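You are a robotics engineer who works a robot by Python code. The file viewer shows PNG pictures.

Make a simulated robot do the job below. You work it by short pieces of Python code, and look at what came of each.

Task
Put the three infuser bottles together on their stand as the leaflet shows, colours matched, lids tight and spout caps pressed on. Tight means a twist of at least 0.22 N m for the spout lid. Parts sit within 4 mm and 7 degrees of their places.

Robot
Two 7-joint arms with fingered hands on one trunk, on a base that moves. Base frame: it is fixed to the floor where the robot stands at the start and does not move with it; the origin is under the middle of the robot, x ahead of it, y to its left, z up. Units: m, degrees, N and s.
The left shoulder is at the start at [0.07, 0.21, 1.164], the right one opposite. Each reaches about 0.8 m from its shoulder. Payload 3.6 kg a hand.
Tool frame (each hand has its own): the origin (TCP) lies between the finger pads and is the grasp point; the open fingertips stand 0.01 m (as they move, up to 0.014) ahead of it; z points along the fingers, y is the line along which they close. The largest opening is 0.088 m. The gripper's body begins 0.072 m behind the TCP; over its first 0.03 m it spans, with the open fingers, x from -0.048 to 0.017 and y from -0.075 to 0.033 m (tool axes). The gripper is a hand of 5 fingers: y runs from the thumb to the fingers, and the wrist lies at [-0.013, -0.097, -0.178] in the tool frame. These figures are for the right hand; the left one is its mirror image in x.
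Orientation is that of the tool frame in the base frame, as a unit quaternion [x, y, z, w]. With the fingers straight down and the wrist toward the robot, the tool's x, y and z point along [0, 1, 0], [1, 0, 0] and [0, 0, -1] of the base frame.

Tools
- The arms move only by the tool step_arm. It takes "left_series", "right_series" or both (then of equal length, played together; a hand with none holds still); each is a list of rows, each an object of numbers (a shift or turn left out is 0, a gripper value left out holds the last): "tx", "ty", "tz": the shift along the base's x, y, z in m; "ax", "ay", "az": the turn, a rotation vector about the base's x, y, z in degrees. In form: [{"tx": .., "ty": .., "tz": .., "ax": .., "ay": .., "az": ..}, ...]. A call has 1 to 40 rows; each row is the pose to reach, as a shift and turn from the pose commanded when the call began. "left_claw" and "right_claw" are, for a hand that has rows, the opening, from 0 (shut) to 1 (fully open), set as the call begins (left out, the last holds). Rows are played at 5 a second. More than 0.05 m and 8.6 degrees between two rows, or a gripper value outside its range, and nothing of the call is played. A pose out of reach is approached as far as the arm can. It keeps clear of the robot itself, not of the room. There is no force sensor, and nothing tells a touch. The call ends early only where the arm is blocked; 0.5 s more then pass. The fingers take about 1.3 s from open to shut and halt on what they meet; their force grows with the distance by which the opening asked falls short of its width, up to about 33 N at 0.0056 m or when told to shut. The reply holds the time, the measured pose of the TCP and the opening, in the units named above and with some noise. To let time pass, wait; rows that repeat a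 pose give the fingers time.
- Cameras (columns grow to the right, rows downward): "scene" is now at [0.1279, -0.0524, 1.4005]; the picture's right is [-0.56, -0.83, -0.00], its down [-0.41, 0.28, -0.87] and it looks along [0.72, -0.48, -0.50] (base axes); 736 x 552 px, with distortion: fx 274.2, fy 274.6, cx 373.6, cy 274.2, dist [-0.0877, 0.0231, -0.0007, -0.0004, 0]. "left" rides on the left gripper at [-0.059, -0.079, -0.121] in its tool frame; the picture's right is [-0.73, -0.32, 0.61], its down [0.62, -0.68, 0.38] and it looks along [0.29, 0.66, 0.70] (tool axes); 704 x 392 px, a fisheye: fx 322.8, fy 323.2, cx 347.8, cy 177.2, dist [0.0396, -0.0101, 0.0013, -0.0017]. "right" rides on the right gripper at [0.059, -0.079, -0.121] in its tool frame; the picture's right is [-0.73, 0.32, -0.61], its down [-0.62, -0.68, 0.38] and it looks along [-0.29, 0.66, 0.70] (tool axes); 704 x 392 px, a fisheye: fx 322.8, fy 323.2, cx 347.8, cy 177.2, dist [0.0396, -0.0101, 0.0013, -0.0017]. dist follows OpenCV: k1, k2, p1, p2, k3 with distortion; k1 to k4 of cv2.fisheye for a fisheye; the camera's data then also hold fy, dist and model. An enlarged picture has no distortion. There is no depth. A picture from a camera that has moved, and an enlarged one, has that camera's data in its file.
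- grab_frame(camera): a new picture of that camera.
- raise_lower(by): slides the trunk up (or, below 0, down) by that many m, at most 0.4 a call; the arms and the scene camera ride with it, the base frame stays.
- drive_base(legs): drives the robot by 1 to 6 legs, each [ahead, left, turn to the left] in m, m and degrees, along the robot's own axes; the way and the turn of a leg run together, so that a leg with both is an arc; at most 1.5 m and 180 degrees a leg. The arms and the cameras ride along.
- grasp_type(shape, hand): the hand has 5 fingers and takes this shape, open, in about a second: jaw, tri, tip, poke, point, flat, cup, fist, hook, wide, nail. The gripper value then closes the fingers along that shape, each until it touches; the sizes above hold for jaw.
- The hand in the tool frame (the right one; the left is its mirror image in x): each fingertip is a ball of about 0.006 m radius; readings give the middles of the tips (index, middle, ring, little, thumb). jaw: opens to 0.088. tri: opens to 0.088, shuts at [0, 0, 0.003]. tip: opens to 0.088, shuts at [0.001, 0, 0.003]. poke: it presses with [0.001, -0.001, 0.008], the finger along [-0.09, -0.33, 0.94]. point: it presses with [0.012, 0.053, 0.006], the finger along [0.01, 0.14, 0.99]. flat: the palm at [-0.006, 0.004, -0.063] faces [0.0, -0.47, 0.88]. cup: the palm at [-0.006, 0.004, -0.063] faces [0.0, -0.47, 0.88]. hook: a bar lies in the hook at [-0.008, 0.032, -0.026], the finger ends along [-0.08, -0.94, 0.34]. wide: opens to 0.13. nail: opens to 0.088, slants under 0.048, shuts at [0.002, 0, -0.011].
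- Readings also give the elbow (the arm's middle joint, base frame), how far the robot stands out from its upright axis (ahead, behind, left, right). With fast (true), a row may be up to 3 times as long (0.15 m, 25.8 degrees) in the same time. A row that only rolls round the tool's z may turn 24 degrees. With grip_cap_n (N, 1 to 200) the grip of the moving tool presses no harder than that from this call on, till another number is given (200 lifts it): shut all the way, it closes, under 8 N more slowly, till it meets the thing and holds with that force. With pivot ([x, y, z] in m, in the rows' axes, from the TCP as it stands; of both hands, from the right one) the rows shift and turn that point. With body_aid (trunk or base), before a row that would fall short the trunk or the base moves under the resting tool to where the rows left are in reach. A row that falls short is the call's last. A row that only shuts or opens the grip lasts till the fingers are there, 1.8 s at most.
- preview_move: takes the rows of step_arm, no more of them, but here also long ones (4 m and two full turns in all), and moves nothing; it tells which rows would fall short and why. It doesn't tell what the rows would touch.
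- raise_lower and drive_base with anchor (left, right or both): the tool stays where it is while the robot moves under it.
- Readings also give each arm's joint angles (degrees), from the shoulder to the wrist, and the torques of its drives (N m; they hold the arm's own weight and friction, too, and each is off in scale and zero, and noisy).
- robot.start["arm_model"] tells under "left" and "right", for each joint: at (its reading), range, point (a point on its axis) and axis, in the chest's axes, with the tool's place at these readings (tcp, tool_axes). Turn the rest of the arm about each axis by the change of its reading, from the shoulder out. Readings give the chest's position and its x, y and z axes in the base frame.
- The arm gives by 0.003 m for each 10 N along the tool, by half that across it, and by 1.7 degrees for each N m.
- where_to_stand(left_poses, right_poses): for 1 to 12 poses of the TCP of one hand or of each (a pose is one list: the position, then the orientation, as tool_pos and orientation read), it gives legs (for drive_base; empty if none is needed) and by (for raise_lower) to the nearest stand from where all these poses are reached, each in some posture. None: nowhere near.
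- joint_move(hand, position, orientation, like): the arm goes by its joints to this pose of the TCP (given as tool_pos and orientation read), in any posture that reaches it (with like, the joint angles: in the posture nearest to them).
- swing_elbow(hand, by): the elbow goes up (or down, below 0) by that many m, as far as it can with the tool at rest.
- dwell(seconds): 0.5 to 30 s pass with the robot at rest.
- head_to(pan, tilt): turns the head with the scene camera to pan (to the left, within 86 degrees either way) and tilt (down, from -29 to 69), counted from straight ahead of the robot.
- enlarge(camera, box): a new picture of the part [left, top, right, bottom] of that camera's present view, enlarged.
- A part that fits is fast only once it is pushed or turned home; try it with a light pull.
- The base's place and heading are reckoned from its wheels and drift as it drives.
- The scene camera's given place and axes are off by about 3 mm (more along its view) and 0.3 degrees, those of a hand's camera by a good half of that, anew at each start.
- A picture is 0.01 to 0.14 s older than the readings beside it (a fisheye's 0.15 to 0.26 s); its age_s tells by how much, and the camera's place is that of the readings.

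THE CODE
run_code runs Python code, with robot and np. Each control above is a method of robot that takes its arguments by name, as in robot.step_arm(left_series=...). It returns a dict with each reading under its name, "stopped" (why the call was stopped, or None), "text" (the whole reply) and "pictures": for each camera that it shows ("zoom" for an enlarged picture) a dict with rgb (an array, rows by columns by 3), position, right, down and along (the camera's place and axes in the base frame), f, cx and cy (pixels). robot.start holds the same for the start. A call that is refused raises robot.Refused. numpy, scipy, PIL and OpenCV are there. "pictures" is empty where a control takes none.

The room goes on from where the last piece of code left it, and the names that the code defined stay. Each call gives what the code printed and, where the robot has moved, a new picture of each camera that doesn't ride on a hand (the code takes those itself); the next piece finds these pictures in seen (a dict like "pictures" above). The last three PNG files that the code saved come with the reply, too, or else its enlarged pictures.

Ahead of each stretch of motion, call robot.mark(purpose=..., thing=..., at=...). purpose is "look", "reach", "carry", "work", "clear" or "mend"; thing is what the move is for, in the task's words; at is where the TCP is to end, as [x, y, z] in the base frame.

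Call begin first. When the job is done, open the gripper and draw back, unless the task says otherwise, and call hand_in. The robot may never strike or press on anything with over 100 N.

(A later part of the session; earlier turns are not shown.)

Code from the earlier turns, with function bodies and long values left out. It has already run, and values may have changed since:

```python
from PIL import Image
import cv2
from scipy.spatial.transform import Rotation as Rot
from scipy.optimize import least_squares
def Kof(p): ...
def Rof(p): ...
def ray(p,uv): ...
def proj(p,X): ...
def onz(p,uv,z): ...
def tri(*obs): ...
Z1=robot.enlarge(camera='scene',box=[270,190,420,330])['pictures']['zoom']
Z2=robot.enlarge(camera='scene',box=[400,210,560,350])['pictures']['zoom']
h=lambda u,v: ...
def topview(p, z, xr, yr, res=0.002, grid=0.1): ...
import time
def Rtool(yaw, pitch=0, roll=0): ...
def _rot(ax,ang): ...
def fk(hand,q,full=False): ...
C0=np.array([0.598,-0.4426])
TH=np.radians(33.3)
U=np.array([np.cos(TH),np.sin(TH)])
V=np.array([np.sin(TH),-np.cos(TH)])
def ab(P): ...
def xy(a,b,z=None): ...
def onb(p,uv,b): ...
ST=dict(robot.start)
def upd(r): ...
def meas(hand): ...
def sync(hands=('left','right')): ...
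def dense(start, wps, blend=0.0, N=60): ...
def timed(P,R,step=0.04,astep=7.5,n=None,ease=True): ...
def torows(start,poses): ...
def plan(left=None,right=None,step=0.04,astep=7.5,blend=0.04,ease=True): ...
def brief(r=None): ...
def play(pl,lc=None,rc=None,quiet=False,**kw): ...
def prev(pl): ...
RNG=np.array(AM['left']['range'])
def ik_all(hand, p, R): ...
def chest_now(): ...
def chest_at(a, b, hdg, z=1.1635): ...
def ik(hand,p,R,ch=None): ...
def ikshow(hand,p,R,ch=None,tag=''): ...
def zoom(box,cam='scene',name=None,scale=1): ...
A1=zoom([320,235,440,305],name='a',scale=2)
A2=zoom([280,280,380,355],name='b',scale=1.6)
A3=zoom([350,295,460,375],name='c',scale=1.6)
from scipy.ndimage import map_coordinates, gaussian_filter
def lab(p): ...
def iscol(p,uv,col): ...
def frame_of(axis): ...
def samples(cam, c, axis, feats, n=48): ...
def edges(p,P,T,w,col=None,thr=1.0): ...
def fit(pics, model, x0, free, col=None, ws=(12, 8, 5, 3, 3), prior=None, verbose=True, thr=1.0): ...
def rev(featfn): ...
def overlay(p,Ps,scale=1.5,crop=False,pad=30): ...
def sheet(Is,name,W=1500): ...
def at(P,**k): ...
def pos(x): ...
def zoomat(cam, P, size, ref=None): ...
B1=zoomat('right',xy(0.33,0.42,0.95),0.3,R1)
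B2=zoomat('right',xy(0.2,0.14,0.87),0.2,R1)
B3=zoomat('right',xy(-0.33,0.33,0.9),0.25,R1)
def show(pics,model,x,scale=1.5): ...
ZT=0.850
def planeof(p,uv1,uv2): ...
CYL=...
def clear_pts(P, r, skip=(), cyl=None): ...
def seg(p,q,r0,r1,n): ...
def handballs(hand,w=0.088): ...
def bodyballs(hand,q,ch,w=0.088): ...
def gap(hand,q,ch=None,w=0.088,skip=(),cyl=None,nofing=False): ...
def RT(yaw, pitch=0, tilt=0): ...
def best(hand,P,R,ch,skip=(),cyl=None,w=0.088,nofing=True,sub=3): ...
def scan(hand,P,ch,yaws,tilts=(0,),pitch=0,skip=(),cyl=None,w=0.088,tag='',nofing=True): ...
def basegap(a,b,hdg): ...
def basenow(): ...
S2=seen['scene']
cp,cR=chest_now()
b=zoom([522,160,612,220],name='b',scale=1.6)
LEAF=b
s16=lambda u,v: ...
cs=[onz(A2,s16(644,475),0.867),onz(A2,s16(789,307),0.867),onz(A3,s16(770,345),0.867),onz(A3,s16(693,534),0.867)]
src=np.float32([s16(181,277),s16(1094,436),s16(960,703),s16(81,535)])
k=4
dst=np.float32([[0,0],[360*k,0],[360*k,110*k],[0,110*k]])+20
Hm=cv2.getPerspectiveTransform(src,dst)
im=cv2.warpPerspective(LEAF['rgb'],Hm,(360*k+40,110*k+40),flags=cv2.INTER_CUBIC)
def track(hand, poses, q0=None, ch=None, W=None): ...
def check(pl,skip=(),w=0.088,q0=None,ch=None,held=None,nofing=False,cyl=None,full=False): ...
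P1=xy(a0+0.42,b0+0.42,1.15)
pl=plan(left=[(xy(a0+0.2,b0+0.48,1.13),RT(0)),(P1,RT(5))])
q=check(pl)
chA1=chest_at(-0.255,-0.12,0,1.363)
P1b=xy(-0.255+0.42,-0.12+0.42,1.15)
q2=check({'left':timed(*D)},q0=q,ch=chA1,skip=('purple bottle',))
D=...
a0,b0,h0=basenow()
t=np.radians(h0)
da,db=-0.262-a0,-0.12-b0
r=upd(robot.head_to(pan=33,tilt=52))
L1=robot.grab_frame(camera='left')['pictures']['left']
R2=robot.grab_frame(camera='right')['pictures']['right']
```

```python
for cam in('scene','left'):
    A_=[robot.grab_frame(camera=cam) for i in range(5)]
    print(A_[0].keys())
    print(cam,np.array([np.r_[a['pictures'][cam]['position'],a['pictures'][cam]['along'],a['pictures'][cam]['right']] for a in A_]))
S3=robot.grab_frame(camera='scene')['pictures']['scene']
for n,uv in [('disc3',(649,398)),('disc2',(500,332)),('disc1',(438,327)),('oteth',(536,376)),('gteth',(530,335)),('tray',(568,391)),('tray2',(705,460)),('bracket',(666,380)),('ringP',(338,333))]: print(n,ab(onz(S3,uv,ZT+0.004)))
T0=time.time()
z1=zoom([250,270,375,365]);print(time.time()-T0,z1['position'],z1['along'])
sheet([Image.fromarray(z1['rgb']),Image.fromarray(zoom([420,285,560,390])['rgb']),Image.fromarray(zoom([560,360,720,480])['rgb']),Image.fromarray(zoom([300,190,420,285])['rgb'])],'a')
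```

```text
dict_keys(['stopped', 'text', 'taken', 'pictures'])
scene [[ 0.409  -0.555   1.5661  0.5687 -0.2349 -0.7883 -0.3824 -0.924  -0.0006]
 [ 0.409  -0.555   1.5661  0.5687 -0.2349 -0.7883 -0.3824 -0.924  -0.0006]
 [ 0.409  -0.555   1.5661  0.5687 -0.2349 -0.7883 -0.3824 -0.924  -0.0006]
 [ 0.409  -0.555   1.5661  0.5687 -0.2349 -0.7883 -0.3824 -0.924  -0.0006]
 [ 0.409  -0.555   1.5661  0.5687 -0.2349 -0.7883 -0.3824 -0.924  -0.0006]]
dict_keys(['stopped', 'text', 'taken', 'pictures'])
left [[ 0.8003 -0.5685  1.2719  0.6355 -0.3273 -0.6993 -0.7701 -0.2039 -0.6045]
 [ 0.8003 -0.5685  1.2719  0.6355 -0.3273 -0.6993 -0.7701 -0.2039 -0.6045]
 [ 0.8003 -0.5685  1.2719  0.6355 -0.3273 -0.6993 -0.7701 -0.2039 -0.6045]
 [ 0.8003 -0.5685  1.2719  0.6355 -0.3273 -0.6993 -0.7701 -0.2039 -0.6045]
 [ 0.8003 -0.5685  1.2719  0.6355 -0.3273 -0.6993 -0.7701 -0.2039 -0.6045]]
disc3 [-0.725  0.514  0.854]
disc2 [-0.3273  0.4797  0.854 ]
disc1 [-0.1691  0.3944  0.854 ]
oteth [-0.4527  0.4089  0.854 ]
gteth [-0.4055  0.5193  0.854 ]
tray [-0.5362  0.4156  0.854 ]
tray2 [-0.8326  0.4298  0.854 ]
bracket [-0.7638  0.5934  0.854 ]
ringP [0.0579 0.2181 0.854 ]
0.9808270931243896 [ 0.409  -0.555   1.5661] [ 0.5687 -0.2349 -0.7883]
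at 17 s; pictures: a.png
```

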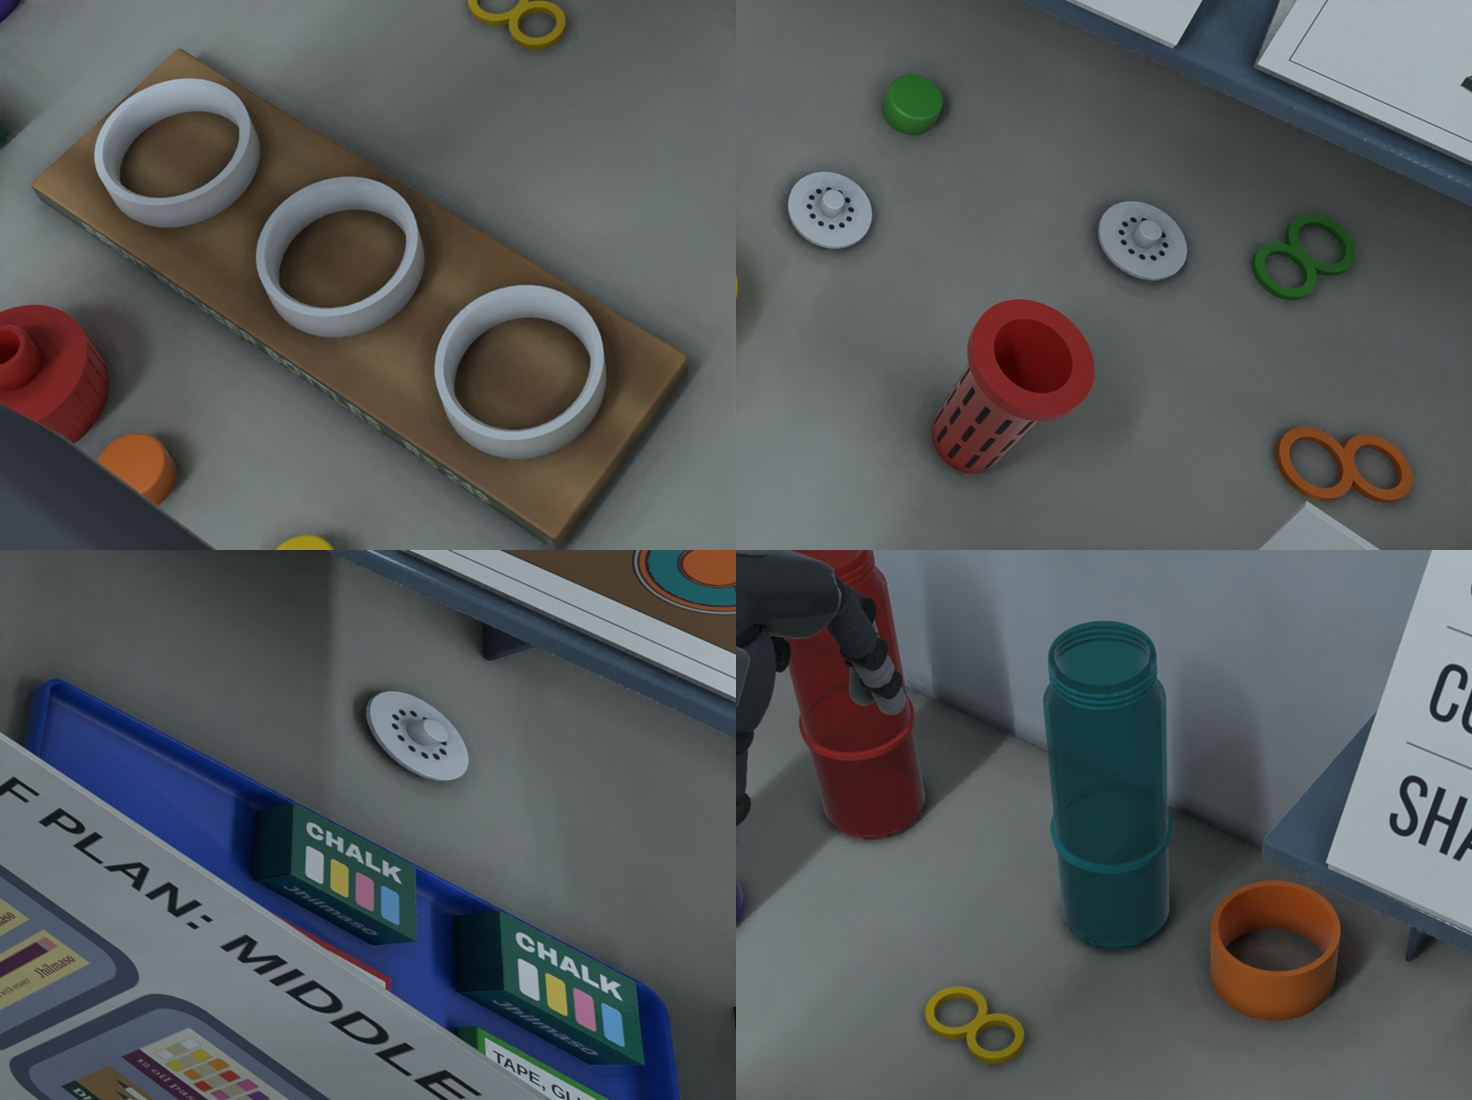

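```python
c1=zoom([300,70,410,180],'left'); c2=zoom([610,50,690,130],'left'); c3=zoom([400,200,480,280],'left'); c4=zoom([470,290,590,392],'left')
c5=zoom([85,5,205,125],'right'); c6=zoom([265,145,335,215],'right')
sheet([Image.fromarray(p['rgb']) for p in(c1,c2,c3,c4)],'a'); sheet([Image.fromarray(p['rgb']) for p in(c5,c6)],'b')
print([ (p['rgb'].shape,p['f']) for p in(c1,c2,c3,c4,c5,c6)])
p,R=meas('left'); print(R.inv().apply(L1['position']-p),R.inv().apply(Rof(L1).T))
p,R=meas('right'); print(R.inv().apply(R2['position']-p),R.inv().apply(Rof(R2).T))
```

```text
[((704, 704, 3), 1979.6), ((704, 704, 3), 886.2), ((704, 704, 3), 2493.3), ((704, 704, 3), 1016.6), ((704, 704, 3), 1021.2), ((704, 704, 3), 2626.2)]
[-0.0587 -0.0799 -0.1202] [[-0.7259 -0.3218  0.6079]
 [ 0.6233 -0.6814  0.3836]
 [ 0.2908  0.6573  0.6952]]
[ 0.0582 -0.0792 -0.1216] [[-0.7266  0.325  -0.6054]
 [-0.6242 -0.6803  0.3841]
 [-0.287   0.6569  0.6972]]
at 17 s; pictures: a.png, b.png
```

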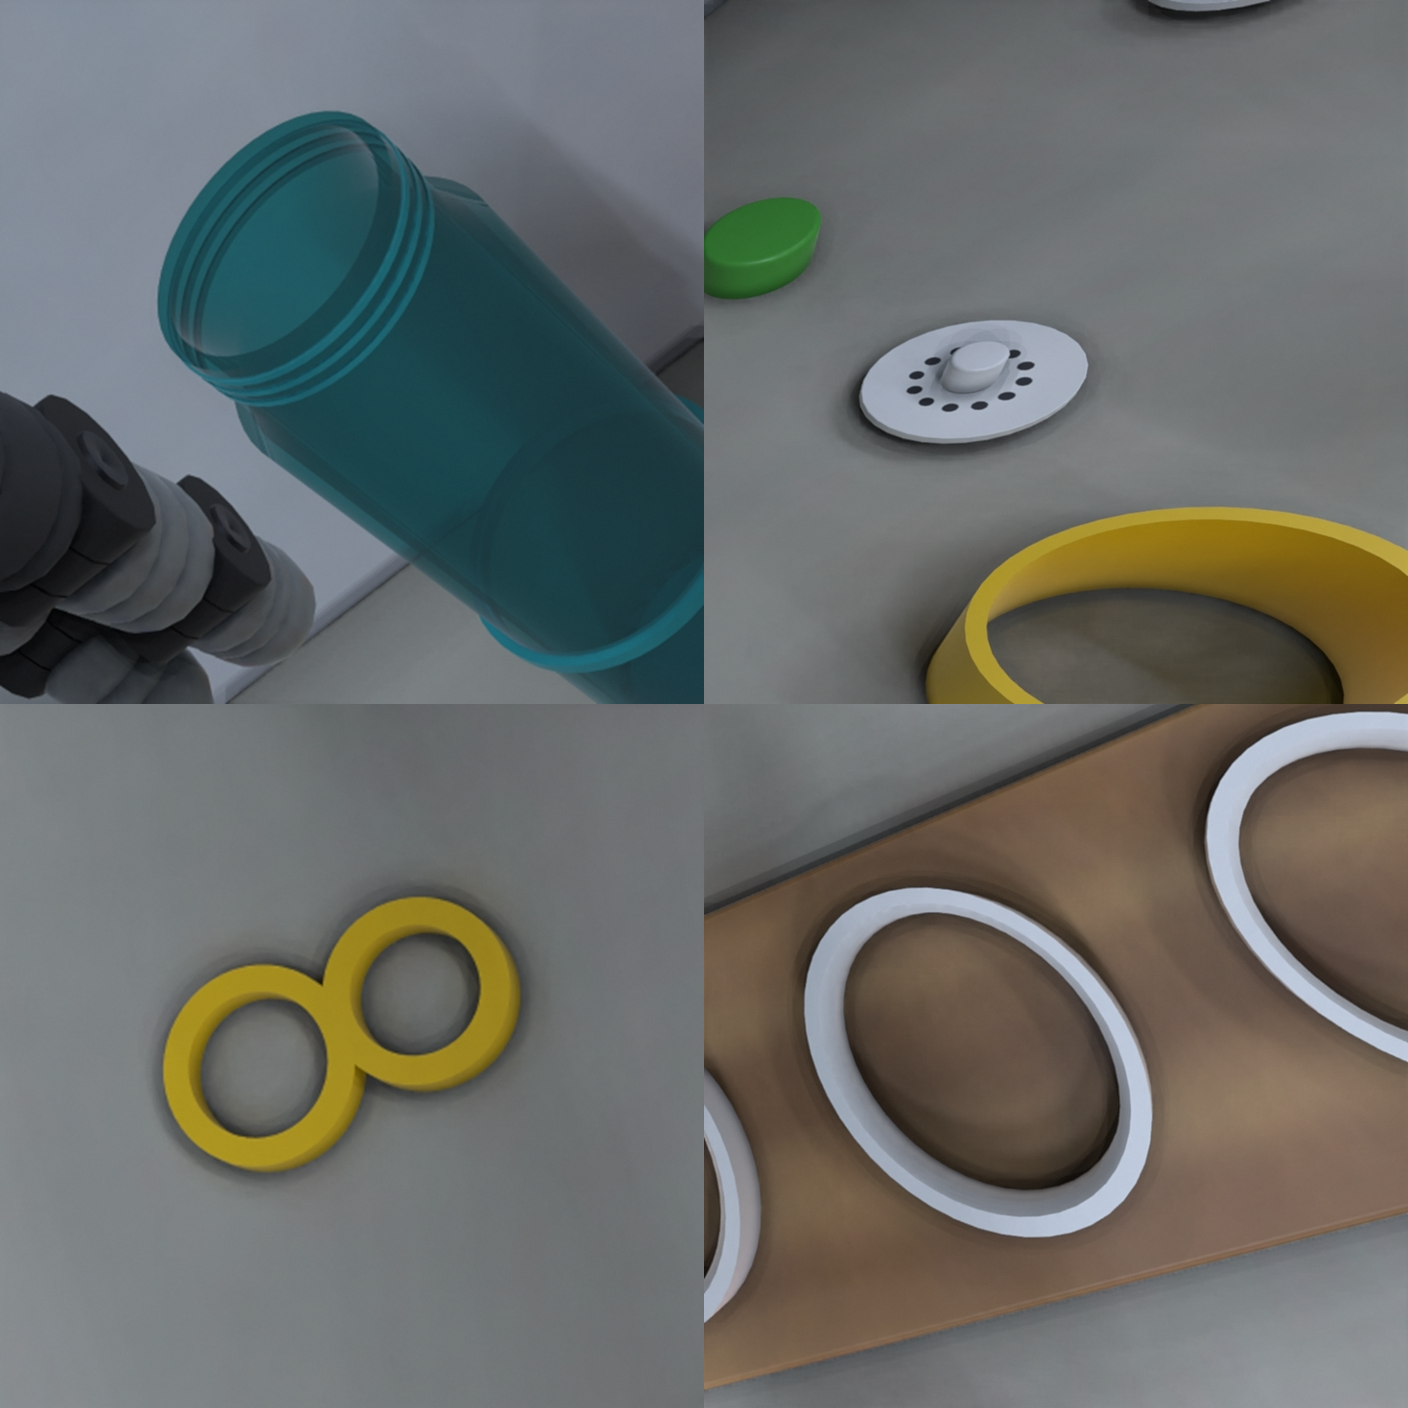

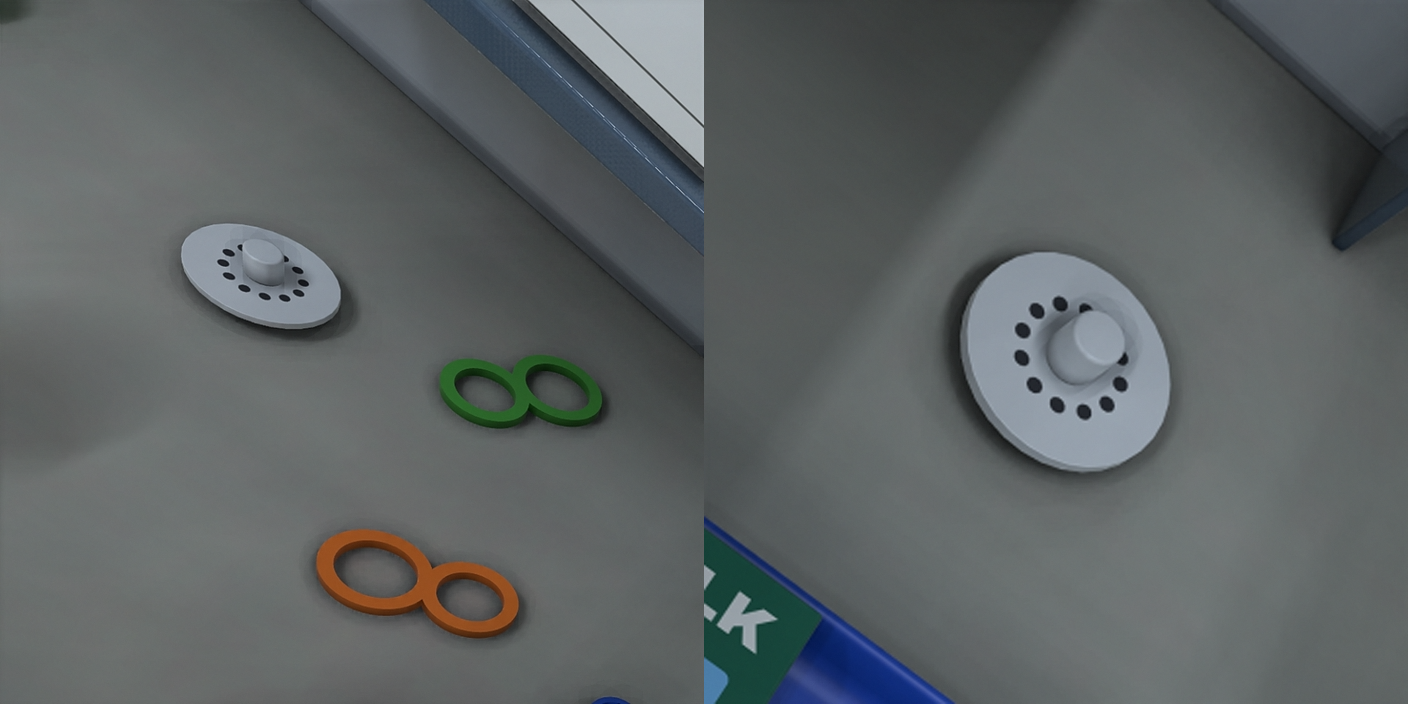

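```python
SHP={'bottle':dict(r=0.0322,rn=0.0275,h=0.196,rb=0.0355,hb=0.069),
 'ring':dict(ro=0.0396,ri=0.0347,h=0.0225),
 'lid':dict(r=0.0328,h=0.0346,rsi=0.0097,hs=0.0556,rs=0.0125),
 'cap':dict(r=0.0163,h=0.0188),
 'sleeve':dict(r=0.0375,ri=0.0338,h=0.041),
 'basket':dict(r=0.0168,r2=0.0195,rf=0.0277,ri=0.0177,h=0.117,hf=0.009),
 'disc':dict(r=0.0245,h=0.007,t=0.002,rk=0.006,hk=0.019),
 'loop':dict(r1=0.018,i1=0.0135,r2=0.0163,i2=0.0117,d=0.0306,h=0.004)}
def feats(t,x):
    if t=='bottle': return [('c',x['r']-0.0008,0.0005,'near'),('s',x['r'],0.004,x['r'],0.06,8),('s',x['r'],0.078,x['r'],x['h']-0.034,14),('c',x['rn'],x['h']-0.0003,'far'),('c',x['rb'],x['hb'],(70,100)),('c',x['rb'],x['hb'],(260,290))],[(0,x['r']-0.001,0.001,x['h']-0.03),(0,x['rn']-0.001,0,x['h']-0.001),(0,x['rb']-0.001,x['hb']-0.004,x['hb']-0.001)]
    if t=='ring': return [('c',x['ro'],x['h'],'far'),('c',x['ro'],0,'near'),('s',x['ro'],0,x['ro'],x['h'],3),('c',x['ri'],x['h'],'near'),('c',x['ri'],0,'far')],[(x['ri'],x['ro'],0,x['h'])]
    if t=='lid': return [('c',x['r'],0,'near'),('s',x['r'],0,x['r'],x['h'],6),('c',x['r'],x['h'],'all'),('c',x['rsi'],x['hs'],'all')],[(0,x['r'],0,x['h']),(x['rsi'],x['rs'],x['h'],x['hs'])]
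    if t=='cap': return [('c',x['r'],0,'near'),('s',x['r'],0,x['r'],x['h']-0.002,5),('c',x['r']-0.0005,x['h']-0.0005,'far')],[(0,x['r']-0.001,0,x['h']-0.001)]
    if t=='sleeve': return [('c',x['r'],0,'near'),('s',x['r'],0,x['r'],x['h'],6),('c',x['r'],x['h'],'far'),('c',x['ri'],x['h'],'near'),('c',x['ri'],0,'far')],[(x['ri'],x['r'],0,x['h'])]
    if t=='basket': return [('c',x['r'],0,'near'),('s',x['r']+0.0001,0.003,x['r2'],0.09,10),('c',x['rf'],x['h'],'all'),('c',x['ri'],x['h'],'all'),('s',x['rf'],x['h']-x['hf'],x['rf'],x['h'],3)],[(0,x['r'],0,0.09),(x['ri'],x['rf'],x['h']-x['hf'],x['h']),(x['ri'],0.022,0.095,x['h'])]
    if t=='disc': return [('c',x['r'],x['h'],'far'),('c',x['r'],x['h']-x['t'],'near'),('c',x['rk']-0.0004,x['hk']-0.0003,'far'),('s',x['rk'],x['h']+0.003,x['rk'],x['hk']-0.002,3)],[(0,x['r'],x['h']-x['t'],x['h']),(0,x['rk']-0.0005,x['h'],x['hk']-0.001)]
def hidden(cam,c,axis,P,solid):
    z=np.array(axis,float); z/=np.linalg.norm(z); d=np.array(cam)-P; d/=np.linalg.norm(d,axis=1)[:,None]
    s=np.r_[np.arange(0.001,0.03,0.0007),np.arange(0.03,0.22,0.002)]; Q=P[:,None,:]+s[None,:,None]*d[:,None,:]-c; hh=Q@z; r=np.sqrt(np.maximum((Q**2).sum(2)-hh**2,0)); m=np.zeros(len(P),bool)
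    for ri,ro,z0,z1 in solid: m|=((r>(ri+0.0003 if ri else -1))&(r<ro-0.0003)&(hh>z0+0.0003)&(hh<z1-0.0003)).any(1)
    return m
def partpts(t,x,cam,vis=False):
    c=np.array([x['x'],x['y'],x['z']]); axis=(x.get('tx',0),x.get('ty',0),1)
    if t=='loop':
        z=np.array(axis)/np.linalg.norm(axis); e=np.array([np.cos(x['yaw']),np.sin(x['yaw']),0]); e-=z*(e@z); e/=np.linalg.norm(e); c2=c+x['d']*e; out=[]
        for cc,ro,ri in((c,x['r1'],x['i1']),(c2,x['r2'],x['i2'])):
            out.append(samples(cam,cc,axis,[('c',ro,x['h'],'far'),('c',ro,0,'near'),('c',ri,x['h'],'near'),('c',ri,0,'far')],40))
        P=np.vstack([o[0] for o in out]);T=np.vstack([o[1] for o in out])
        if not vis: return P,T
        m=np.zeros(len(P),bool); n1=len(out[0][0]); outer=np.tile(np.arange(n1)<40,2)
        for k,(cc,ro,ri) in enumerate(((c,x['r1'],x['i1']),(c2,x['r2'],x['i2']))):
            m|=hidden(cam,cc,axis,P,[(ri,ro,0,x['h'])]); other=(np.arange(len(P))>=n1)==(k==0); q=P-cc; rr=np.linalg.norm(q-np.outer(q@z,z),axis=1); m|=other&outer&(rr<ro+0.002)
        return P,T,~m
    f,sol=feats(t,x); P,T=samples(cam,c,axis,f)
    if not vis: return P,T
    return P,T,~hidden(cam,c,axis,P,sol)
def typ(n): return 'ring' if n.startswith('ring') else 'disc' if n.startswith('disc') else n.split()[1]
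def colr(n): return None if n.startswith(('ring','disc')) else n.split()[0]
DEL={c:np.zeros(6) for c in('scene','left','right')}   # mounting errors: shift (m) and turn (rad) in the camera's own axes
def corr(p,d=None):
    raw=p.get('_raw') or (np.array(p['position']),Rof(p)); d=DEL[p['_cam']] if d is None else d
    R=raw[1]@Rot.from_rotvec(d[3:]).as_matrix(); p['_raw']=raw
    p['position']=raw[0]+raw[1]@d[:3]; p['right'],p['down'],p['along']=R.T; return p
STN=2; PAIRS={'left':[],'right':[]}
def tag(p,cam,stn=None,t=None):
    p['_cam']=cam; p['_stn']=STN if stn is None else stn; p['_t']=ST['time_s'] if t is None else t; return corr(p)
def grab(cam):
    p=tag(robot.grab_frame(camera=cam)['pictures'][cam],cam)
    if cam!='scene' and not any(a[0]==p['_t'] for a in PAIRS[cam]):
        tp,tR=meas(cam); PAIRS[cam].append((p['_t'],tR.inv().apply(p['_raw'][0]-tp),tR.inv()*Rot.from_matrix(p['_raw'][1])))
    return p
def zoompts(cam,P,f,margin=6):
    uv=proj(f,P).reshape(-1,2); H,W=f['rgb'].shape[:2]; lo=uv.min(0)-margin; hi=uv.max(0)+margin; c=(lo+hi)/2; s=np.maximum(hi-lo,60)/2
    lo=np.clip(c-s,0,[W-20,H-20]); hi=np.clip(c+s,20,[W,H])
    return tag(zoom([*lo,*hi],cam),cam)
def fitpart(n,pics,x0,free=('x','y'),ws=(12,8,5,3,3),prior=None,verbose=True,keep=None,sel=None,thr=1.0):
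    t=typ(n); x=dict(SHP[t]); x.update(x0); x0=dict(x); col=colr(n); free=list(free)
    for w in ws:
        E=[]
        for p in pics:
            P,T,v=partpts(t,x,p['position'],True); e,nr,ok=edges(p,P,T,w,col,thr); ok&=v&(((P-p['position'])@p['along'])>0.02)
            if sel: ok&=sel(P,x,p)
            E.append((e,nr,ok))
        def res(v):
            y=dict(x); y.update({k:v[i]/1000 for i,k in enumerate(free)})
            r=[(((pin(p,partpts(t,y,p['position'])[0])-e)*nr).sum(1))[ok] for p,(e,nr,ok) in zip(pics,E)]
            r.append(np.array([(y[k]-x0[k])/((prior or {}).get(k,0.2)) for k in free])); return np.concatenate(r)
        s=least_squares(res,[x[k]*1000 for k in free],loss='cauchy',f_scale=max(0.6,w/5))
        x.update({k:s.x[i]/1000 for i,k in enumerate(free)})
    r=s.fun[:-len(free)]; x['_n']=len(r); x['_med']=float(np.median(np.abs(r))) if len(r) else 9; x['_in']=int((np.abs(r)<1).sum()); x['_E']=E
    if verbose:
        try: sd=np.sqrt(np.diag(np.linalg.inv(s.jac.T@s.jac)))*0.7
        except Exception: sd=np.zeros(len(free))
        print('%-13s'%n,' '.join('%s=%.4f(%.2f)'%(k,x[k],sd[i]) for i,k in enumerate(free)),'| n %d in %d med %.2f'%(x['_n'],x['_in'],x['_med']))
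    return x
def pin(p,P):
    if p.get('model'): return proj(p,P)
    c=(P-p['position'])@np.array([p['right'],p['down'],p['along']]).T
    return c[:,:2]/c[:,2:]*p['f']+[p['cx'],p['cy']]
def vis_overlay(n,p,x,scale=1.0,crop=True):
    P,T,v=partpts(typ(n),{**SHP[typ(n)],**x},p['position'],True); return overlay(p,[P[v]],scale,crop,20)
# room map (a,b,z,[yaw in room axes]); first guesses
MAP={n:[c[0],c[1],ZT] for n,c in CYL.items()}
for n in('ringR','ringT','ringP'): MAP[n][2]=0.867
MAP.update({'disc1':[-0.19,0.408,ZT],'disc2':[-0.349,0.486,ZT],'disc3':[-0.745,0.51,ZT],'yellow loop':[0.195,0.405,ZT],'orange loop':[-0.457,0.413,ZT],'green loop':[-0.428,0.54,ZT]})
def setroom(pairs):
    # pairs: (room ab, base xy)
    global C0,TH,U,V
    A=np.array([p[0][:2] for p in pairs]);B=np.array([p[1][:2] for p in pairs])
    def res(v): 
        u=np.array([np.cos(v[2]),np.sin(v[2])]);w=np.array([np.sin(v[2]),-np.cos(v[2])]); return (v[:2]+np.outer(A[:,0],u)+np.outer(A[:,1],w)-B).ravel()*1000
    s=least_squares(res,[*C0,TH],loss='soft_l1'); C0=s.x[:2];TH=s.x[2];U=np.array([np.cos(TH),np.sin(TH)]); V=np.array([np.sin(TH),-np.cos(TH)]); return s.fun.reshape(-1,2)
ROOM={0:(C0.copy(),TH)}
S3=grab('scene')
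pairs=[(MAP[n],onz(S3,uv,z)) for n,uv,z in[('ringP',(338,333),0.889),('ringR',(277,295),0.889),('green cap',(456,304),0.868),('teal basket',(422,424),0.967),('red basket',(478,354),0.967),('orange sleeve',(390,255),0.89),('green sleeve',(367,390),0.89)]]
print(setroom(pairs).round(1),C0,np.degrees(TH),basenow())
```

```text
[[ 0.5  0.6]
 [ 3.9 -1. ]
 [ 0.5 -1. ]
 [-4.7  0.1]
 [-1.7 -3.9]
 [ 4.8  1.5]
 [-5.   7.2]] [ 0.5945 -0.4229] 34.84477216365361 (np.float64(-0.2706), np.float64(-0.1103), np.float64(-0.24))
at 17 s; pictures: none, as the robot has not moved
```

```python
def coarse(n,p,x,rad=0.012):
    t=typ(n); x={**SHP[t],**x}; P,T,v=partpts(t,x,p['position'],True); P=P[v];T=T[v]; L=lab(p)
    if '_g' not in p:
        p['_g']=(np.stack([gaussian_filter(L[...,k],1.5,order=(0,1)) for k in range(3)],-1),np.stack([gaussian_filter(L[...,k],1.5,order=(1,0)) for k in range(3)],-1))
    gx,gy=p['_g']; uv=pin(p,P); tt=pin(p,P+1e-4*T)-uv; tt/=np.linalg.norm(tt,axis=1)[:,None]+1e-12; H,W=L.shape[:2]
    ppm=p['f']/max(0.03,((P.mean(0)-p['position'])@p['along'])); st=max(2.0/ppm,rad/16); g=np.arange(-rad,rad+1e-9,st); best=(-1,0,0); col=colr(n)
    for dx in g:
        for dy in g:
            q=np.round(pin(p,P+[dx,dy,0])).astype(int); ok=(q[:,0]>=0)&(q[:,0]<W)&(q[:,1]>=0)&(q[:,1]<H)
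            if not ok.any(): continue
            q=q[ok]; s=np.sqrt(np.minimum(np.linalg.norm(gx[q[:,1],q[:,0]]*tt[ok,1:]-gy[q[:,1],q[:,0]]*tt[ok,:1],axis=1),4)).sum()
            if s>best[0]: best=(s,dx,dy)
    x['x']+=best[1];x['y']+=best[2]; return x
def guess(n,room=None):
    m=MAP[n]
    c0,th=room or (C0,TH); u=np.array([np.cos(th),np.sin(th)]);w=np.array([np.sin(th),-np.cos(th)]); P=c0+m[0]*u+m[1]*w
    x=dict(x=P[0],y=P[1],z=m[2])
    if typ(n)=='loop': x['yaw']=th+m[3]
    return x
OBS=[]
def observe(n,p,room=None,rad=0.012,store=True,verbose=True,x0=None,minfrac=0.45):
    x=coarse(n,p,x0 or guess(n,room),rad); fr=['x','y','z']+(['yaw'] if typ(n)=='loop' else [])
    x=fitpart(n,[p],x,fr,ws=(8,5,3,3),prior={'z':0.001,'yaw':1},verbose=False)
    good=x['_in']>=25 and x['_in']>=minfrac*x['_n']
    if verbose: print('%-14s %-5s'%(n,p['_cam']),ab(pos(x)),'n %d in %d med %.2f'%(x['_n'],x['_in'],x['_med']),'' if good else 'BAD',('yaw %.1f'%np.degrees(x['yaw']-TH)) if 'yaw' in x else '')
    if good and store: OBS.append(dict(n=n,key=KEY.get(n,n),p=p,x=x,E=x['_E'][0]))
    x['_good']=good
    return x
KEY={}
def look(n,f,x=None,margin=6):
    t=typ(n); x={**SHP[t],**(x or guess(n))}; P,_=partpts(t,x,f['position']); c=P.mean(0); P=c+(P-c)*1.1
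    d=np.linalg.norm(c-f['position']); return zoompts(f['_cam'],P,f,margin+0.008/d*f['f'])
def inview(n,f,maxang=58):
    c=pos(guess(n))+[0,0,0.02]; d=c-f['position']; uv=proj(f,c); H,W=f['rgb'].shape[:2]
    return np.degrees(np.arccos(d@f['along']/np.linalg.norm(d)))<maxang and 5<uv[0]<W-5 and 5<uv[1]<H-5
# loop headings from the pictures (big ring -> small ring)
def loopinit(n,p,uv1,uv2):
    A=onz(p,uv1,ZT+0.003);B=onz(p,uv2,ZT+0.003); MAP[n]=[*ab(A)[:2],ZT,np.arctan2(*(B-A)[1::-1])-TH]; print(n,MAP[n],np.linalg.norm(B-A))
loopinit('yellow loop',c3,(263,1066-704),(420,993-704)); loopinit('orange loop',c5,(377,571),(470,598)); loopinit('green loop',c5,(557,389),(485,392))
MAP['disc3'][:2]=ab(onz(c6,(1066-704,358),ZT+0.007))[:2]; MAP['disc2'][:2]=ab(onz(c5,(261,275),ZT+0.007))[:2]
L1=grab('left');R2=grab('right'); Is=[]; T0=time.time()
for f,ns in[(S3,['ringR','ringT','ringP','teal bottle','orange sleeve','yellow sleeve','green sleeve','teal basket','red basket','purple basket','purple lid','green cap','disc1','disc2','disc3','yellow loop','green loop','orange loop']),
            (L1,['ringT','ringP','teal bottle','orange sleeve','yellow loop','green cap','disc1']),(R2,['disc2','disc3','green loop','orange loop','red basket'])]:
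    for n in ns:
        p=look(n,f); x=observe(n,p); I=vis_overlay(n,p,x); I.thumbnail((290,290)); Is.append(I)
sheet(Is,'a'); print(time.time()-T0)
```

```text
yellow loop [np.float64(0.19908382425634907), np.float64(0.41672177127549004), 0.85, np.float64(-3.245921764080844)] 0.030917064867663203
orange loop [np.float64(-0.4588173292627652), np.float64(0.41138134623635764), 0.85, np.float64(-2.6451555722857005)] 0.03084670467518804
green loop [np.float64(-0.4330019161570443), np.float64(0.5420573125138286), 0.85, np.float64(1.1252729382155655)] 0.031000741068313013
ringR          scene [0.2581 0.2263 0.8679] n 92 in 58 med 0.52  
ringT          scene [0.1438 0.2252 0.8682] n 89 in 61 med 0.39  
ringP          scene [0.029  0.2241 0.8694] n 75 in 68 med 0.26  
teal bottle    scene [0.1615 0.5311 0.8536] n 116 in 80 med 0.63  
orange sleeve  scene [0.0598 0.5495 0.8415] n 90 in 83 med 0.25  
yellow sleeve  scene [-0.1344  0.3065  0.8442] n 104 in 85 med 0.30  
green sleeve   scene [-0.1173  0.1404  0.8436] n 62 in 57 med 0.27  
teal basket    scene [-0.2623  0.131   0.8384] n 102 in 102 med 0.20  
red basket     scene [-0.3058  0.3333  0.8386] n 107 in 102 med 0.26  
purple basket  scene [0.5001 0.1341 0.8357] n 110 in 105 med 0.13  
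purple lid     scene [0.4645 0.2482 0.8503] n 120 in 102 med 0.33  
green cap      scene [-0.2028  0.4988  0.8504] n 53 in 50 med 0.07  
disc1          scene [-0.1889  0.4149  0.8381] n 78 in 56 med 0.49  
disc2          scene [-0.35    0.494   0.8398] n 78 in 56 med 0.54  
disc3          scene [-0.7471  0.5118  0.847 ] n 77 in 47 med 0.73  
yellow loop    scene [0.1957 0.4161 0.8496] n 144 in 66 med 1.20  yaw -185.2
green loop     scene [-0.4361  0.5421  0.8503] n 144 in 67 med 1.29  yaw 64.1
orange loop    scene [-0.4617  0.4124  0.8503] n 133 in 72 med 0.89  yaw -151.4
ringT          left  [0.1485 0.2257 0.8643] n 65 in 35 med 0.89  
ringP          left  [0.033  0.2248 0.865 ] n 72 in 44 med 0.82  
teal bottle    left  [0.1664 0.5325 0.8542] n 89 in 53 med 0.54  
orange sleeve  left  [0.0602 0.5473 0.8468] n 80 in 77 med 0.37  
yellow loop    left  [0.1991 0.4164 0.852 ] n 89 in 53 med 0.71  yaw -185.1
green cap      left  [-0.1984  0.4995  0.8518] n 48 in 46 med 0.13  
disc1          left  [-0.1895  0.4109  0.8469] n 70 in 45 med 0.67  
disc2          right [-0.3445  0.4872  0.8505] n 72 in 47 med 0.78  
disc3          right [-0.7435  0.5094  0.8483] n 74 in 46 med 0.69  
green loop     right [-0.4382  0.5336  0.8603] n 84 in 48 med 0.62  yaw 64.7
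orange loop    right [-0.461   0.4083  0.8556] n 84 in 64 med 0.58  yaw -150.9
red basket     right [-0.298   0.3266  0.8495] n 129 in 101 med 0.18  
52.45467448234558
at 17 s; pictures: a.png
```

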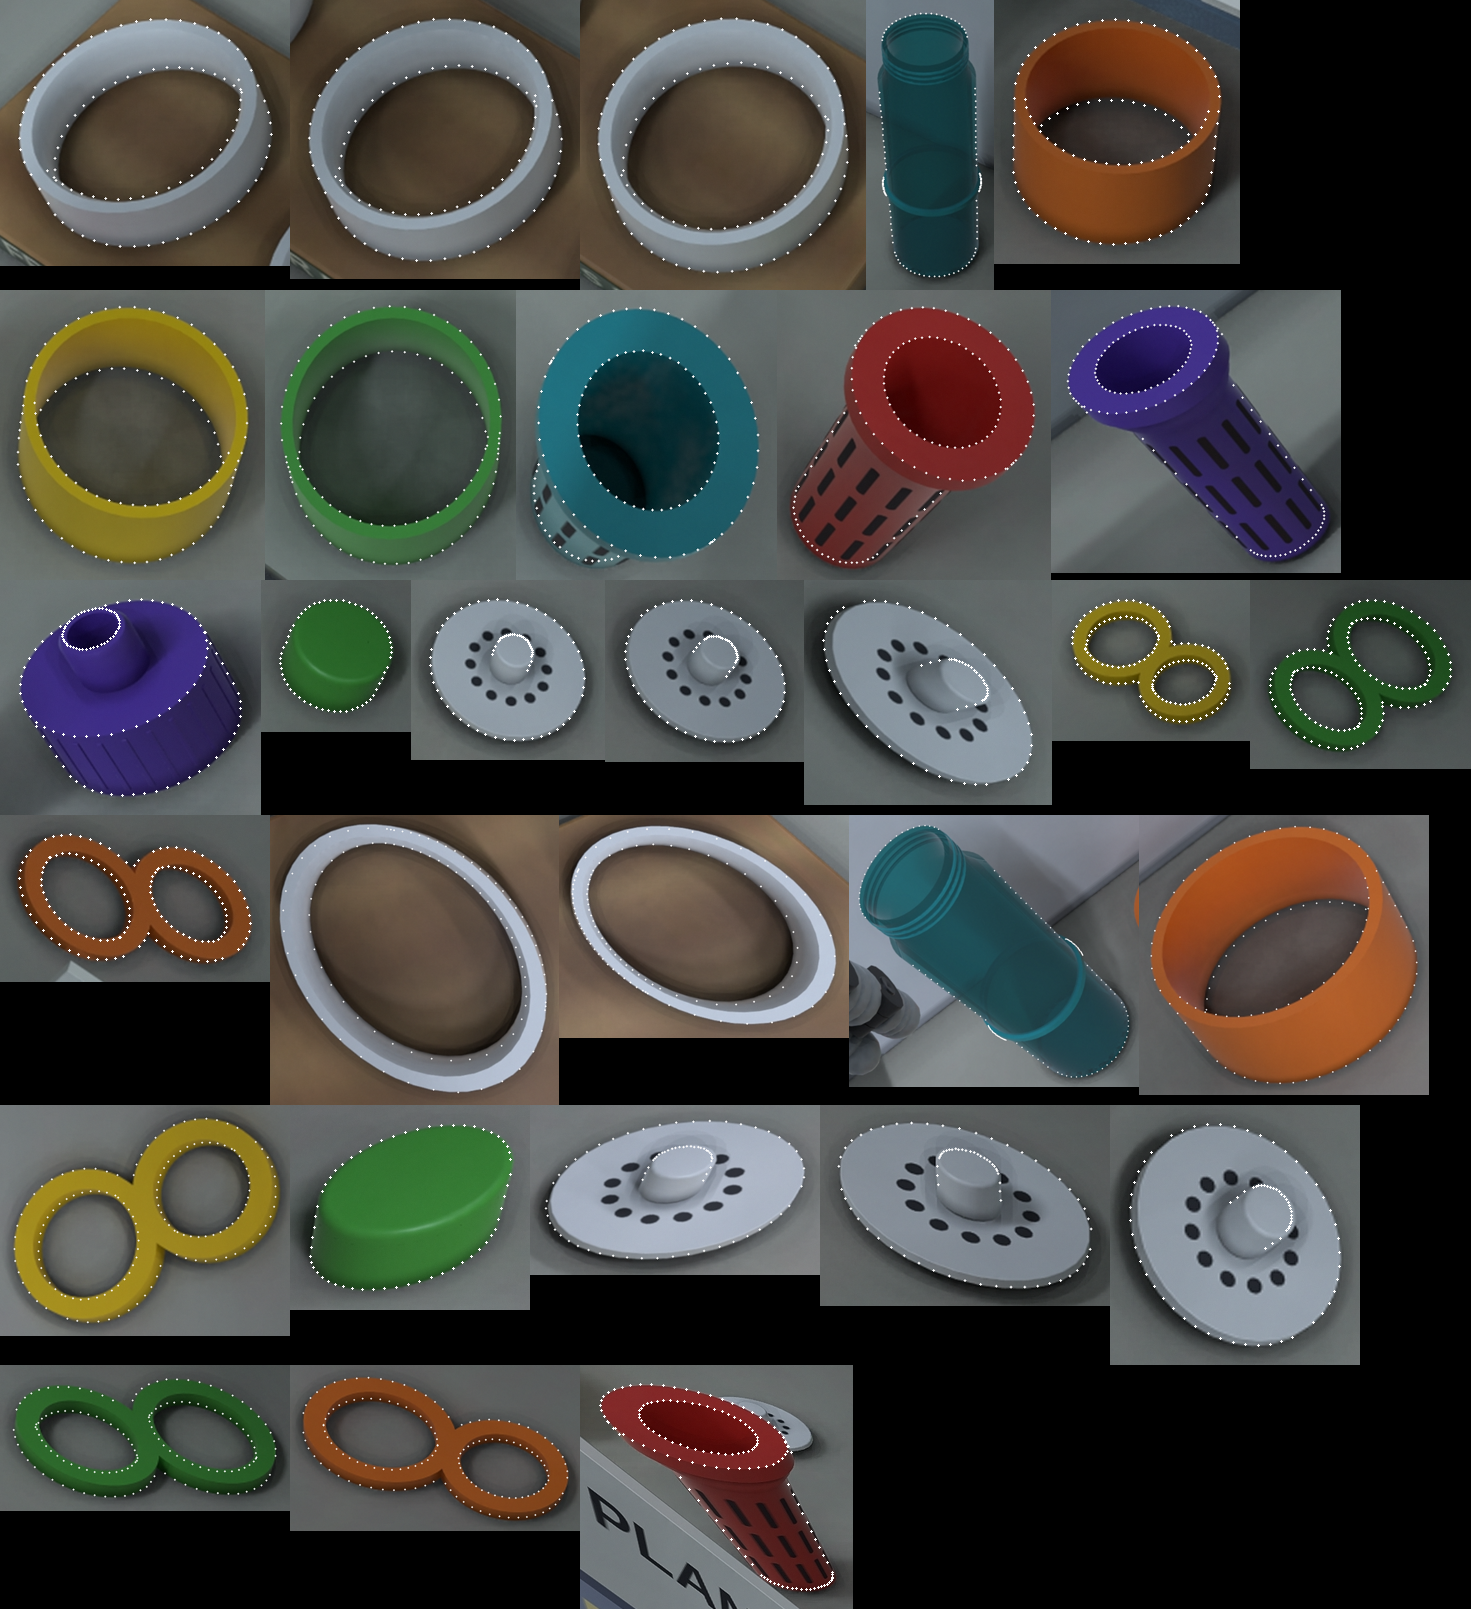

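```python
_feats0=feats
SHP['ring']['rb']=0.033
def feats(t,x):
    if t=='ring': return [('c',x['ro'],x['h'],'far'),('c',x['ro'],0,'near'),('s',x['ro'],0,x['ro'],x['h'],3),('c',x['ri'],x['h'],'near'),('c',x['rb'],0,'all')],[(x['ri'],x['ro'],0,x['h']),(x['rb'],x['ro'],0,x['h']*0.6)]
    return _feats0(t,x)
ROOM[2]=(C0.copy(),TH)
for p,cam,t in[(Z1,'scene',0.),(Z2,'scene',0.),(A1,'scene',3.5),(A2,'scene',3.5),(A3,'scene',3.5),(B1,'right',3.5),(B2,'right',3.5),(B3,'right',3.5)]: tag(p,cam,0,t)
old=OBS; OBS=[]
for o in old:
    if typ(o['n'])=='ring': observe(o['n'],o['p'],verbose=False)
    else: OBS.append(o)
for p,ns in[(Z1,['ringR','ringT','ringP','purple bottle','red bottle','teal bottle','red lid','purple lid','teal lid','orange cap','yellow cap','orange sleeve','purple basket']),(Z2,['green sleeve','yellow sleeve','teal basket','green cap']),
  (A1,['purple bottle','red bottle','teal bottle','orange sleeve','yellow loop']),(A2,['ringR','red lid','purple lid','purple basket','orange cap']),(A3,['ringT','ringP','orange cap','yellow cap','green sleeve']),
  (B1,['purple bottle','red bottle','purple lid','teal lid']),(B2,['ringR','ringT','red lid','orange cap','yellow cap','purple lid']),(B3,['teal basket','red basket'])]:
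    for n in ns: observe(n,p,ROOM[0],rad=0.014,verbose=False)
print(len(OBS))
PAR={}; PRI={}
def par(k,v,sd,mu=None):
    if k not in PAR: PAR[k]=float(v); PRI[k]=(float(v) if mu is None else mu,sd)
    return k
def obs_keys(o):
    p=o['p'];n=o['n'];t=typ(n);cam=p['_cam'];K=[]
    sp,sr=(0.003,0.005) if cam=='scene' else (0.0017,0.003)
    K+=[par(('d',cam,i),0,(sp*(1.7 if i==2 else 1)) if i<3 else sr) for i in range(6)]
    K+=[par(('n',cam,p['_t'],i),0,0.00015 if i<3 else 0.0004) for i in range(6)]
    c0,th=ROOM[p['_stn']]; K+=[par(('r',p['_stn'],i),v,0.05) for i,v in enumerate([*c0,th])]
    if o['key'] not in MAP: raise KeyError(o['key'])
    m=MAP[o['key']]; K+=[par(('o',o['key'],i),m[i],0.03) for i in(0,1)]
    K+=[par(('z',),0.85,0.01)]
    K+=[par(('zs',),0.017,0.01) if (t=='ring' or o['key'].endswith('@')) else par(('oz',o['key']),m[2]-ZT,0.0001 if abs(m[2]-ZT)<0.004 else 0.005,0 if abs(m[2]-ZT)<0.004 else None)]
    K+=[par(('o',o['key'],3),m[3],0.3) if t=='loop' else par(('nul',),0,1)]
    K+=[par(('s',t,k),v,0.002) for k,v in SHP[t].items()]
    return K
def obs_state(o,v):
    t=typ(o['n']); th=v[14]; P=v[12:14]+v[15]*np.array([np.cos(th),np.sin(th)])+v[16]*np.array([np.sin(th),-np.cos(th)])
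    x=dict(zip(SHP[t],v[20:])); x.update(x=P[0],y=P[1],z=v[17]+v[18],yaw=th+v[19]); return x,v[0:6]+v[6:12]
def obs_res(o,v):
    x,d=obs_state(o,v); p=o['p']; raw=p['_raw']; R=raw[1]@_rot(d[3:]/(np.linalg.norm(d[3:])+1e-15),np.linalg.norm(d[3:])); c=raw[0]+raw[1]@d[:3]
    e,nr,ok=o['E']; X=(partpts(typ(o['n']),x,c)[0][ok]-c)@R
    return ((X[:,:2]/X[:,2:]*p['f']+[p['cx'],p['cy']]-e[ok])*nr[ok]).sum(1)
def bundle(it=4,redetect=None,verbose=True,obs=None):
    global ZT,C0,TH,U,V
    obs=obs or OBS
    KK=[obs_keys(o) for o in obs]
    for k in(('o','ringT',0),('o','ringT',1)): PRI[k]=(PRI[k][0],1e-5)
    PRI[('o','ringP',1)]=(PRI[('o','ringT',1)][0],1e-5)
    keys=list(PAR); ix={k:i for i,k in enumerate(keys)}; v=np.array([PAR[k] for k in keys]); mu=np.array([PRI[k][0] for k in keys]); sd=np.array([PRI[k][1] for k in keys])
    for n_ in range(it):
        Hh=np.diag(1/sd**2); g=(v-mu)/sd**2; allr=[]
        for o,K in zip(obs,KK):
            I=[ix[k] for k in K]; vo=v[I]
            if redetect and n_ in redetect:
                x,d=obs_state(o,vo); p=corr(o['p'],d); P,T,vs=partpts(typ(o['n']),x,p['position'],True); e,nr,ok=edges(p,P,T,redetect[n_],colr(o['n'])); o['E']=(e,nr,ok&vs)
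            r=obs_res(o,vo); J=np.zeros((len(r),len(I)))
            for j in range(len(I)):
                if 6<=j<12: J[:,j]=J[:,j-6]; continue
                u=vo.copy();u[j]+=1e-5; J[:,j]=(obs_res(o,u)-r)/1e-5
            sc=max(0.7,1.5*np.median(np.abs(r))) if len(r) else 1; w=1/(1+(r/sc)**2)/(max(sc,1.0))**2*0.25
            Hh[np.ix_(I,I)]+=(J.T*w)@J; g[I]+=(J.T*w)@r; o['med']=float(np.median(np.abs(r))) if len(r) else 9
        v=v-np.linalg.solve(Hh,g)
        if verbose: print('med',np.median([o['med'] for o in obs]).round(3),'max',max(o['med'] for o in obs).__round__(2))
    PAR.update(zip(keys,v)); SD=dict(zip(keys,np.sqrt(np.diag(np.linalg.inv(Hh)))))
    ZT=PAR[('z',)]
    for k,val in PAR.items():
        if k[0]=='d': DEL[k[1]][k[2]]=val
        if k[0]=='s': SHP[k[1]][k[2]]=val
        if k[0]=='o': MAP[k[1]][k[2]]=val
        if k[0]=='oz': MAP[k[1]][2]=ZT+val
        if k[0]=='r' and k[2]==0: ROOM[k[1]]=(np.array([val,PAR[('r',k[1],1)]]),PAR[('r',k[1],2)])
    for n in MAP:
        if n.startswith('ring') or n.endswith('@'): MAP[n][2]=ZT+PAR[('zs',)]
    C0,TH=ROOM[STN];U=np.array([np.cos(TH),np.sin(TH)]); V=np.array([np.sin(TH),-np.cos(TH)])
    for o in obs: corr(o['p'])
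    for c in DEL: print(c,'mm',np.round(DEL[c][:3]*1000,2),'deg',np.round(np.degrees(DEL[c][3:]),3),'sd',np.round([SD.get(('d',c,i),0)*(1000 if i<3 else 57.3) for i in range(6)],2))
    print('ZT %.4f (%.2f) stand %.4f'%(ZT,SD[('z',)]*1000,PAR[('zs',)]),'base',basenow())
    return SD
MAP['ringT'][:2]=[0.1445,0.225]; MAP['ringP'][1]=0.225
T0=time.time(); SD=bundle(8,{4:5,6:3}); print(time.time()-T0)
for t in SHP: print(t,{k:round(v*1000,2) for k,v in SHP[t].items()})
print([(o['n'],o['p']['_cam'],o['p']['_t'],round(o['med'],2)) for o in OBS if o['med']>0.5])
print({k:round(v*(1000 if k[3]<3 else 57.3),2) for k,v in PAR.items() if k[0]=='n'})
```

```text
74
med 2.496 max 14.06
med 0.277 max 2.27
med 0.228 max 1.17
med 0.211 max 0.59
med 0.22 max 0.52
med 0.214 max 0.56
med 0.212 max 0.55
med 0.213 max 0.55
scene mm [ 0.05 -0.76 -1.4 ] deg [ 0.064 -0.095  0.118] sd [0.59 1.05 0.98 0.03 0.05 0.05]
left mm [ 0.82 -0.49 -1.73] deg [0.08  0.077 0.077] sd [1.19 0.86 1.19 0.07 0.06 0.06]
right mm [-1.03 -1.33  1.86] deg [ 0.032 -0.017 -0.048] sd [0.7  0.9  1.27 0.05 0.05 0.05]
ZT 0.8521 (1.73) stand 0.0175 base (np.float64(-0.2757), np.float64(-0.1069), np.float64(0.31))
5.992945671081543
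bottle {'r': np.float64(32.48), 'rn': np.float64(27.85), 'h': np.float64(196.94), 'rb': np.float64(35.4), 'hb': np.float64(71.96)}
ring {'ro': np.float64(39.83), 'ri': np.float64(35.72), 'h': np.float64(22.05), 'rb': np.float64(33.61)}
lid {'r': np.float64(32.88), 'h': np.float64(34.69), 'rsi': np.float64(9.69), 'hs': np.float64(55.53), 'rs': np.float64(12.5)}
cap {'r': np.float64(16.35), 'h': np.float64(18.61)}
sleeve {'r': np.float64(37.32), 'ri': np.float64(33.42), 'h': np.float64(39.64)}
basket {'r': np.float64(16.24), 'r2': np.float64(19.64), 'rf': np.float64(27.07), 'ri': np.float64(17.36), 'h': np.float64(118.23), 'hf': np.float64(9.0)}
disc {'r': np.float64(23.82), 'h': np.float64(8.82), 't': np.float64(3.06), 'rk': np.float64(6.17), 'hk': np.float64(20.63)}
loop {'r1': np.float64(17.92), 'i1': np.float64(13.01), 'r2': np.float64(16.43), 'i2': np.float64(11.41), 'd': np.float64(30.89), 'h': np.float64(4.88)}
[('teal bottle', 'left', 17.3, 0.55)]
{('n', 'scene', 17.3, 0): np.float64(-0.01), ('n', 'scene', 17.3, 1): np.float64(-0.0), ('n', 'scene', 17.3, 2): np.float64(-0.01), ('n', 'scene', 17.3, 3): np.float64(0.01), ('n', 'scene', 17.3, 4): np.float64(0.0), ('n', 'scene', 17.3, 5): np.float64(0.0), ('n', 'left', 17.3, 0): np.float64(0.01), ('n', 'left', 17.3, 1): np.float64(-0.0), ('n', 'left', 17.3, 2): np.float64(-0.0), ('n', 'left', 17.3, 3): np.float64(0.0), ('n', 'left', 17.3, 4): np.float64(0.0), ('n', 'left', 17.3, 5): np.float64(0.0), ('n', 'right', 17.3, 0): np.float64(-0.01), ('n', 'right', 17.3, 1): np.float64(0.0), ('n', 'right', 17.3, 2): np.float64(0.02), ('n', 'right', 17.3, 3): np.float64(-0.0), ('n', 'right', 17.3, 4): np.float64(0.01), ('n', 'right', 17.3, 5): np.float64(-0.02), ('n', 'scene', 0.0, 0): np.float64(0.02), ('n', 'scene', 0.0, 1):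 np.float64(0.04), ('n', 'scene', 0.0, 2): np.float64(-0.05), ('n', 'scene', 0.0, 3): np.float64(0.0), ('n', 'scene', 0.0, 4): np.float64(0.0), ('n', 'scene', 0.0, 5): np.float64(-0.0), ('n', 'scene', 3.5, 0): np.float64(-0.01), ('n', 'scene', 3.5, 1): np.float64(-0.04), ('n', 'scene', 3.5, 2): np.float64(0.06), ('n', 'scene', 3.5, 3): np.float64(-0.01), ('n', 'scene', 3.5, 4): np.float64(-0.01), ('n', 'scene', 3.5, 5): np.float64(-0.0), ('n', 'right', 3.5, 0): np.float64(0.0), ('n', 'right', 3.5, 1): np.float64(-0.01), ('n', 'right', 3.5, 2): np.float64(-0.01), ('n', 'right', 3.5, 3): np.float64(0.01), ('n', 'right', 3.5, 4): np.float64(-0.01), ('n', 'right', 3.5, 5): np.float64(0.02)}
at 17 s; pictures: none, as the robot has not moved
```

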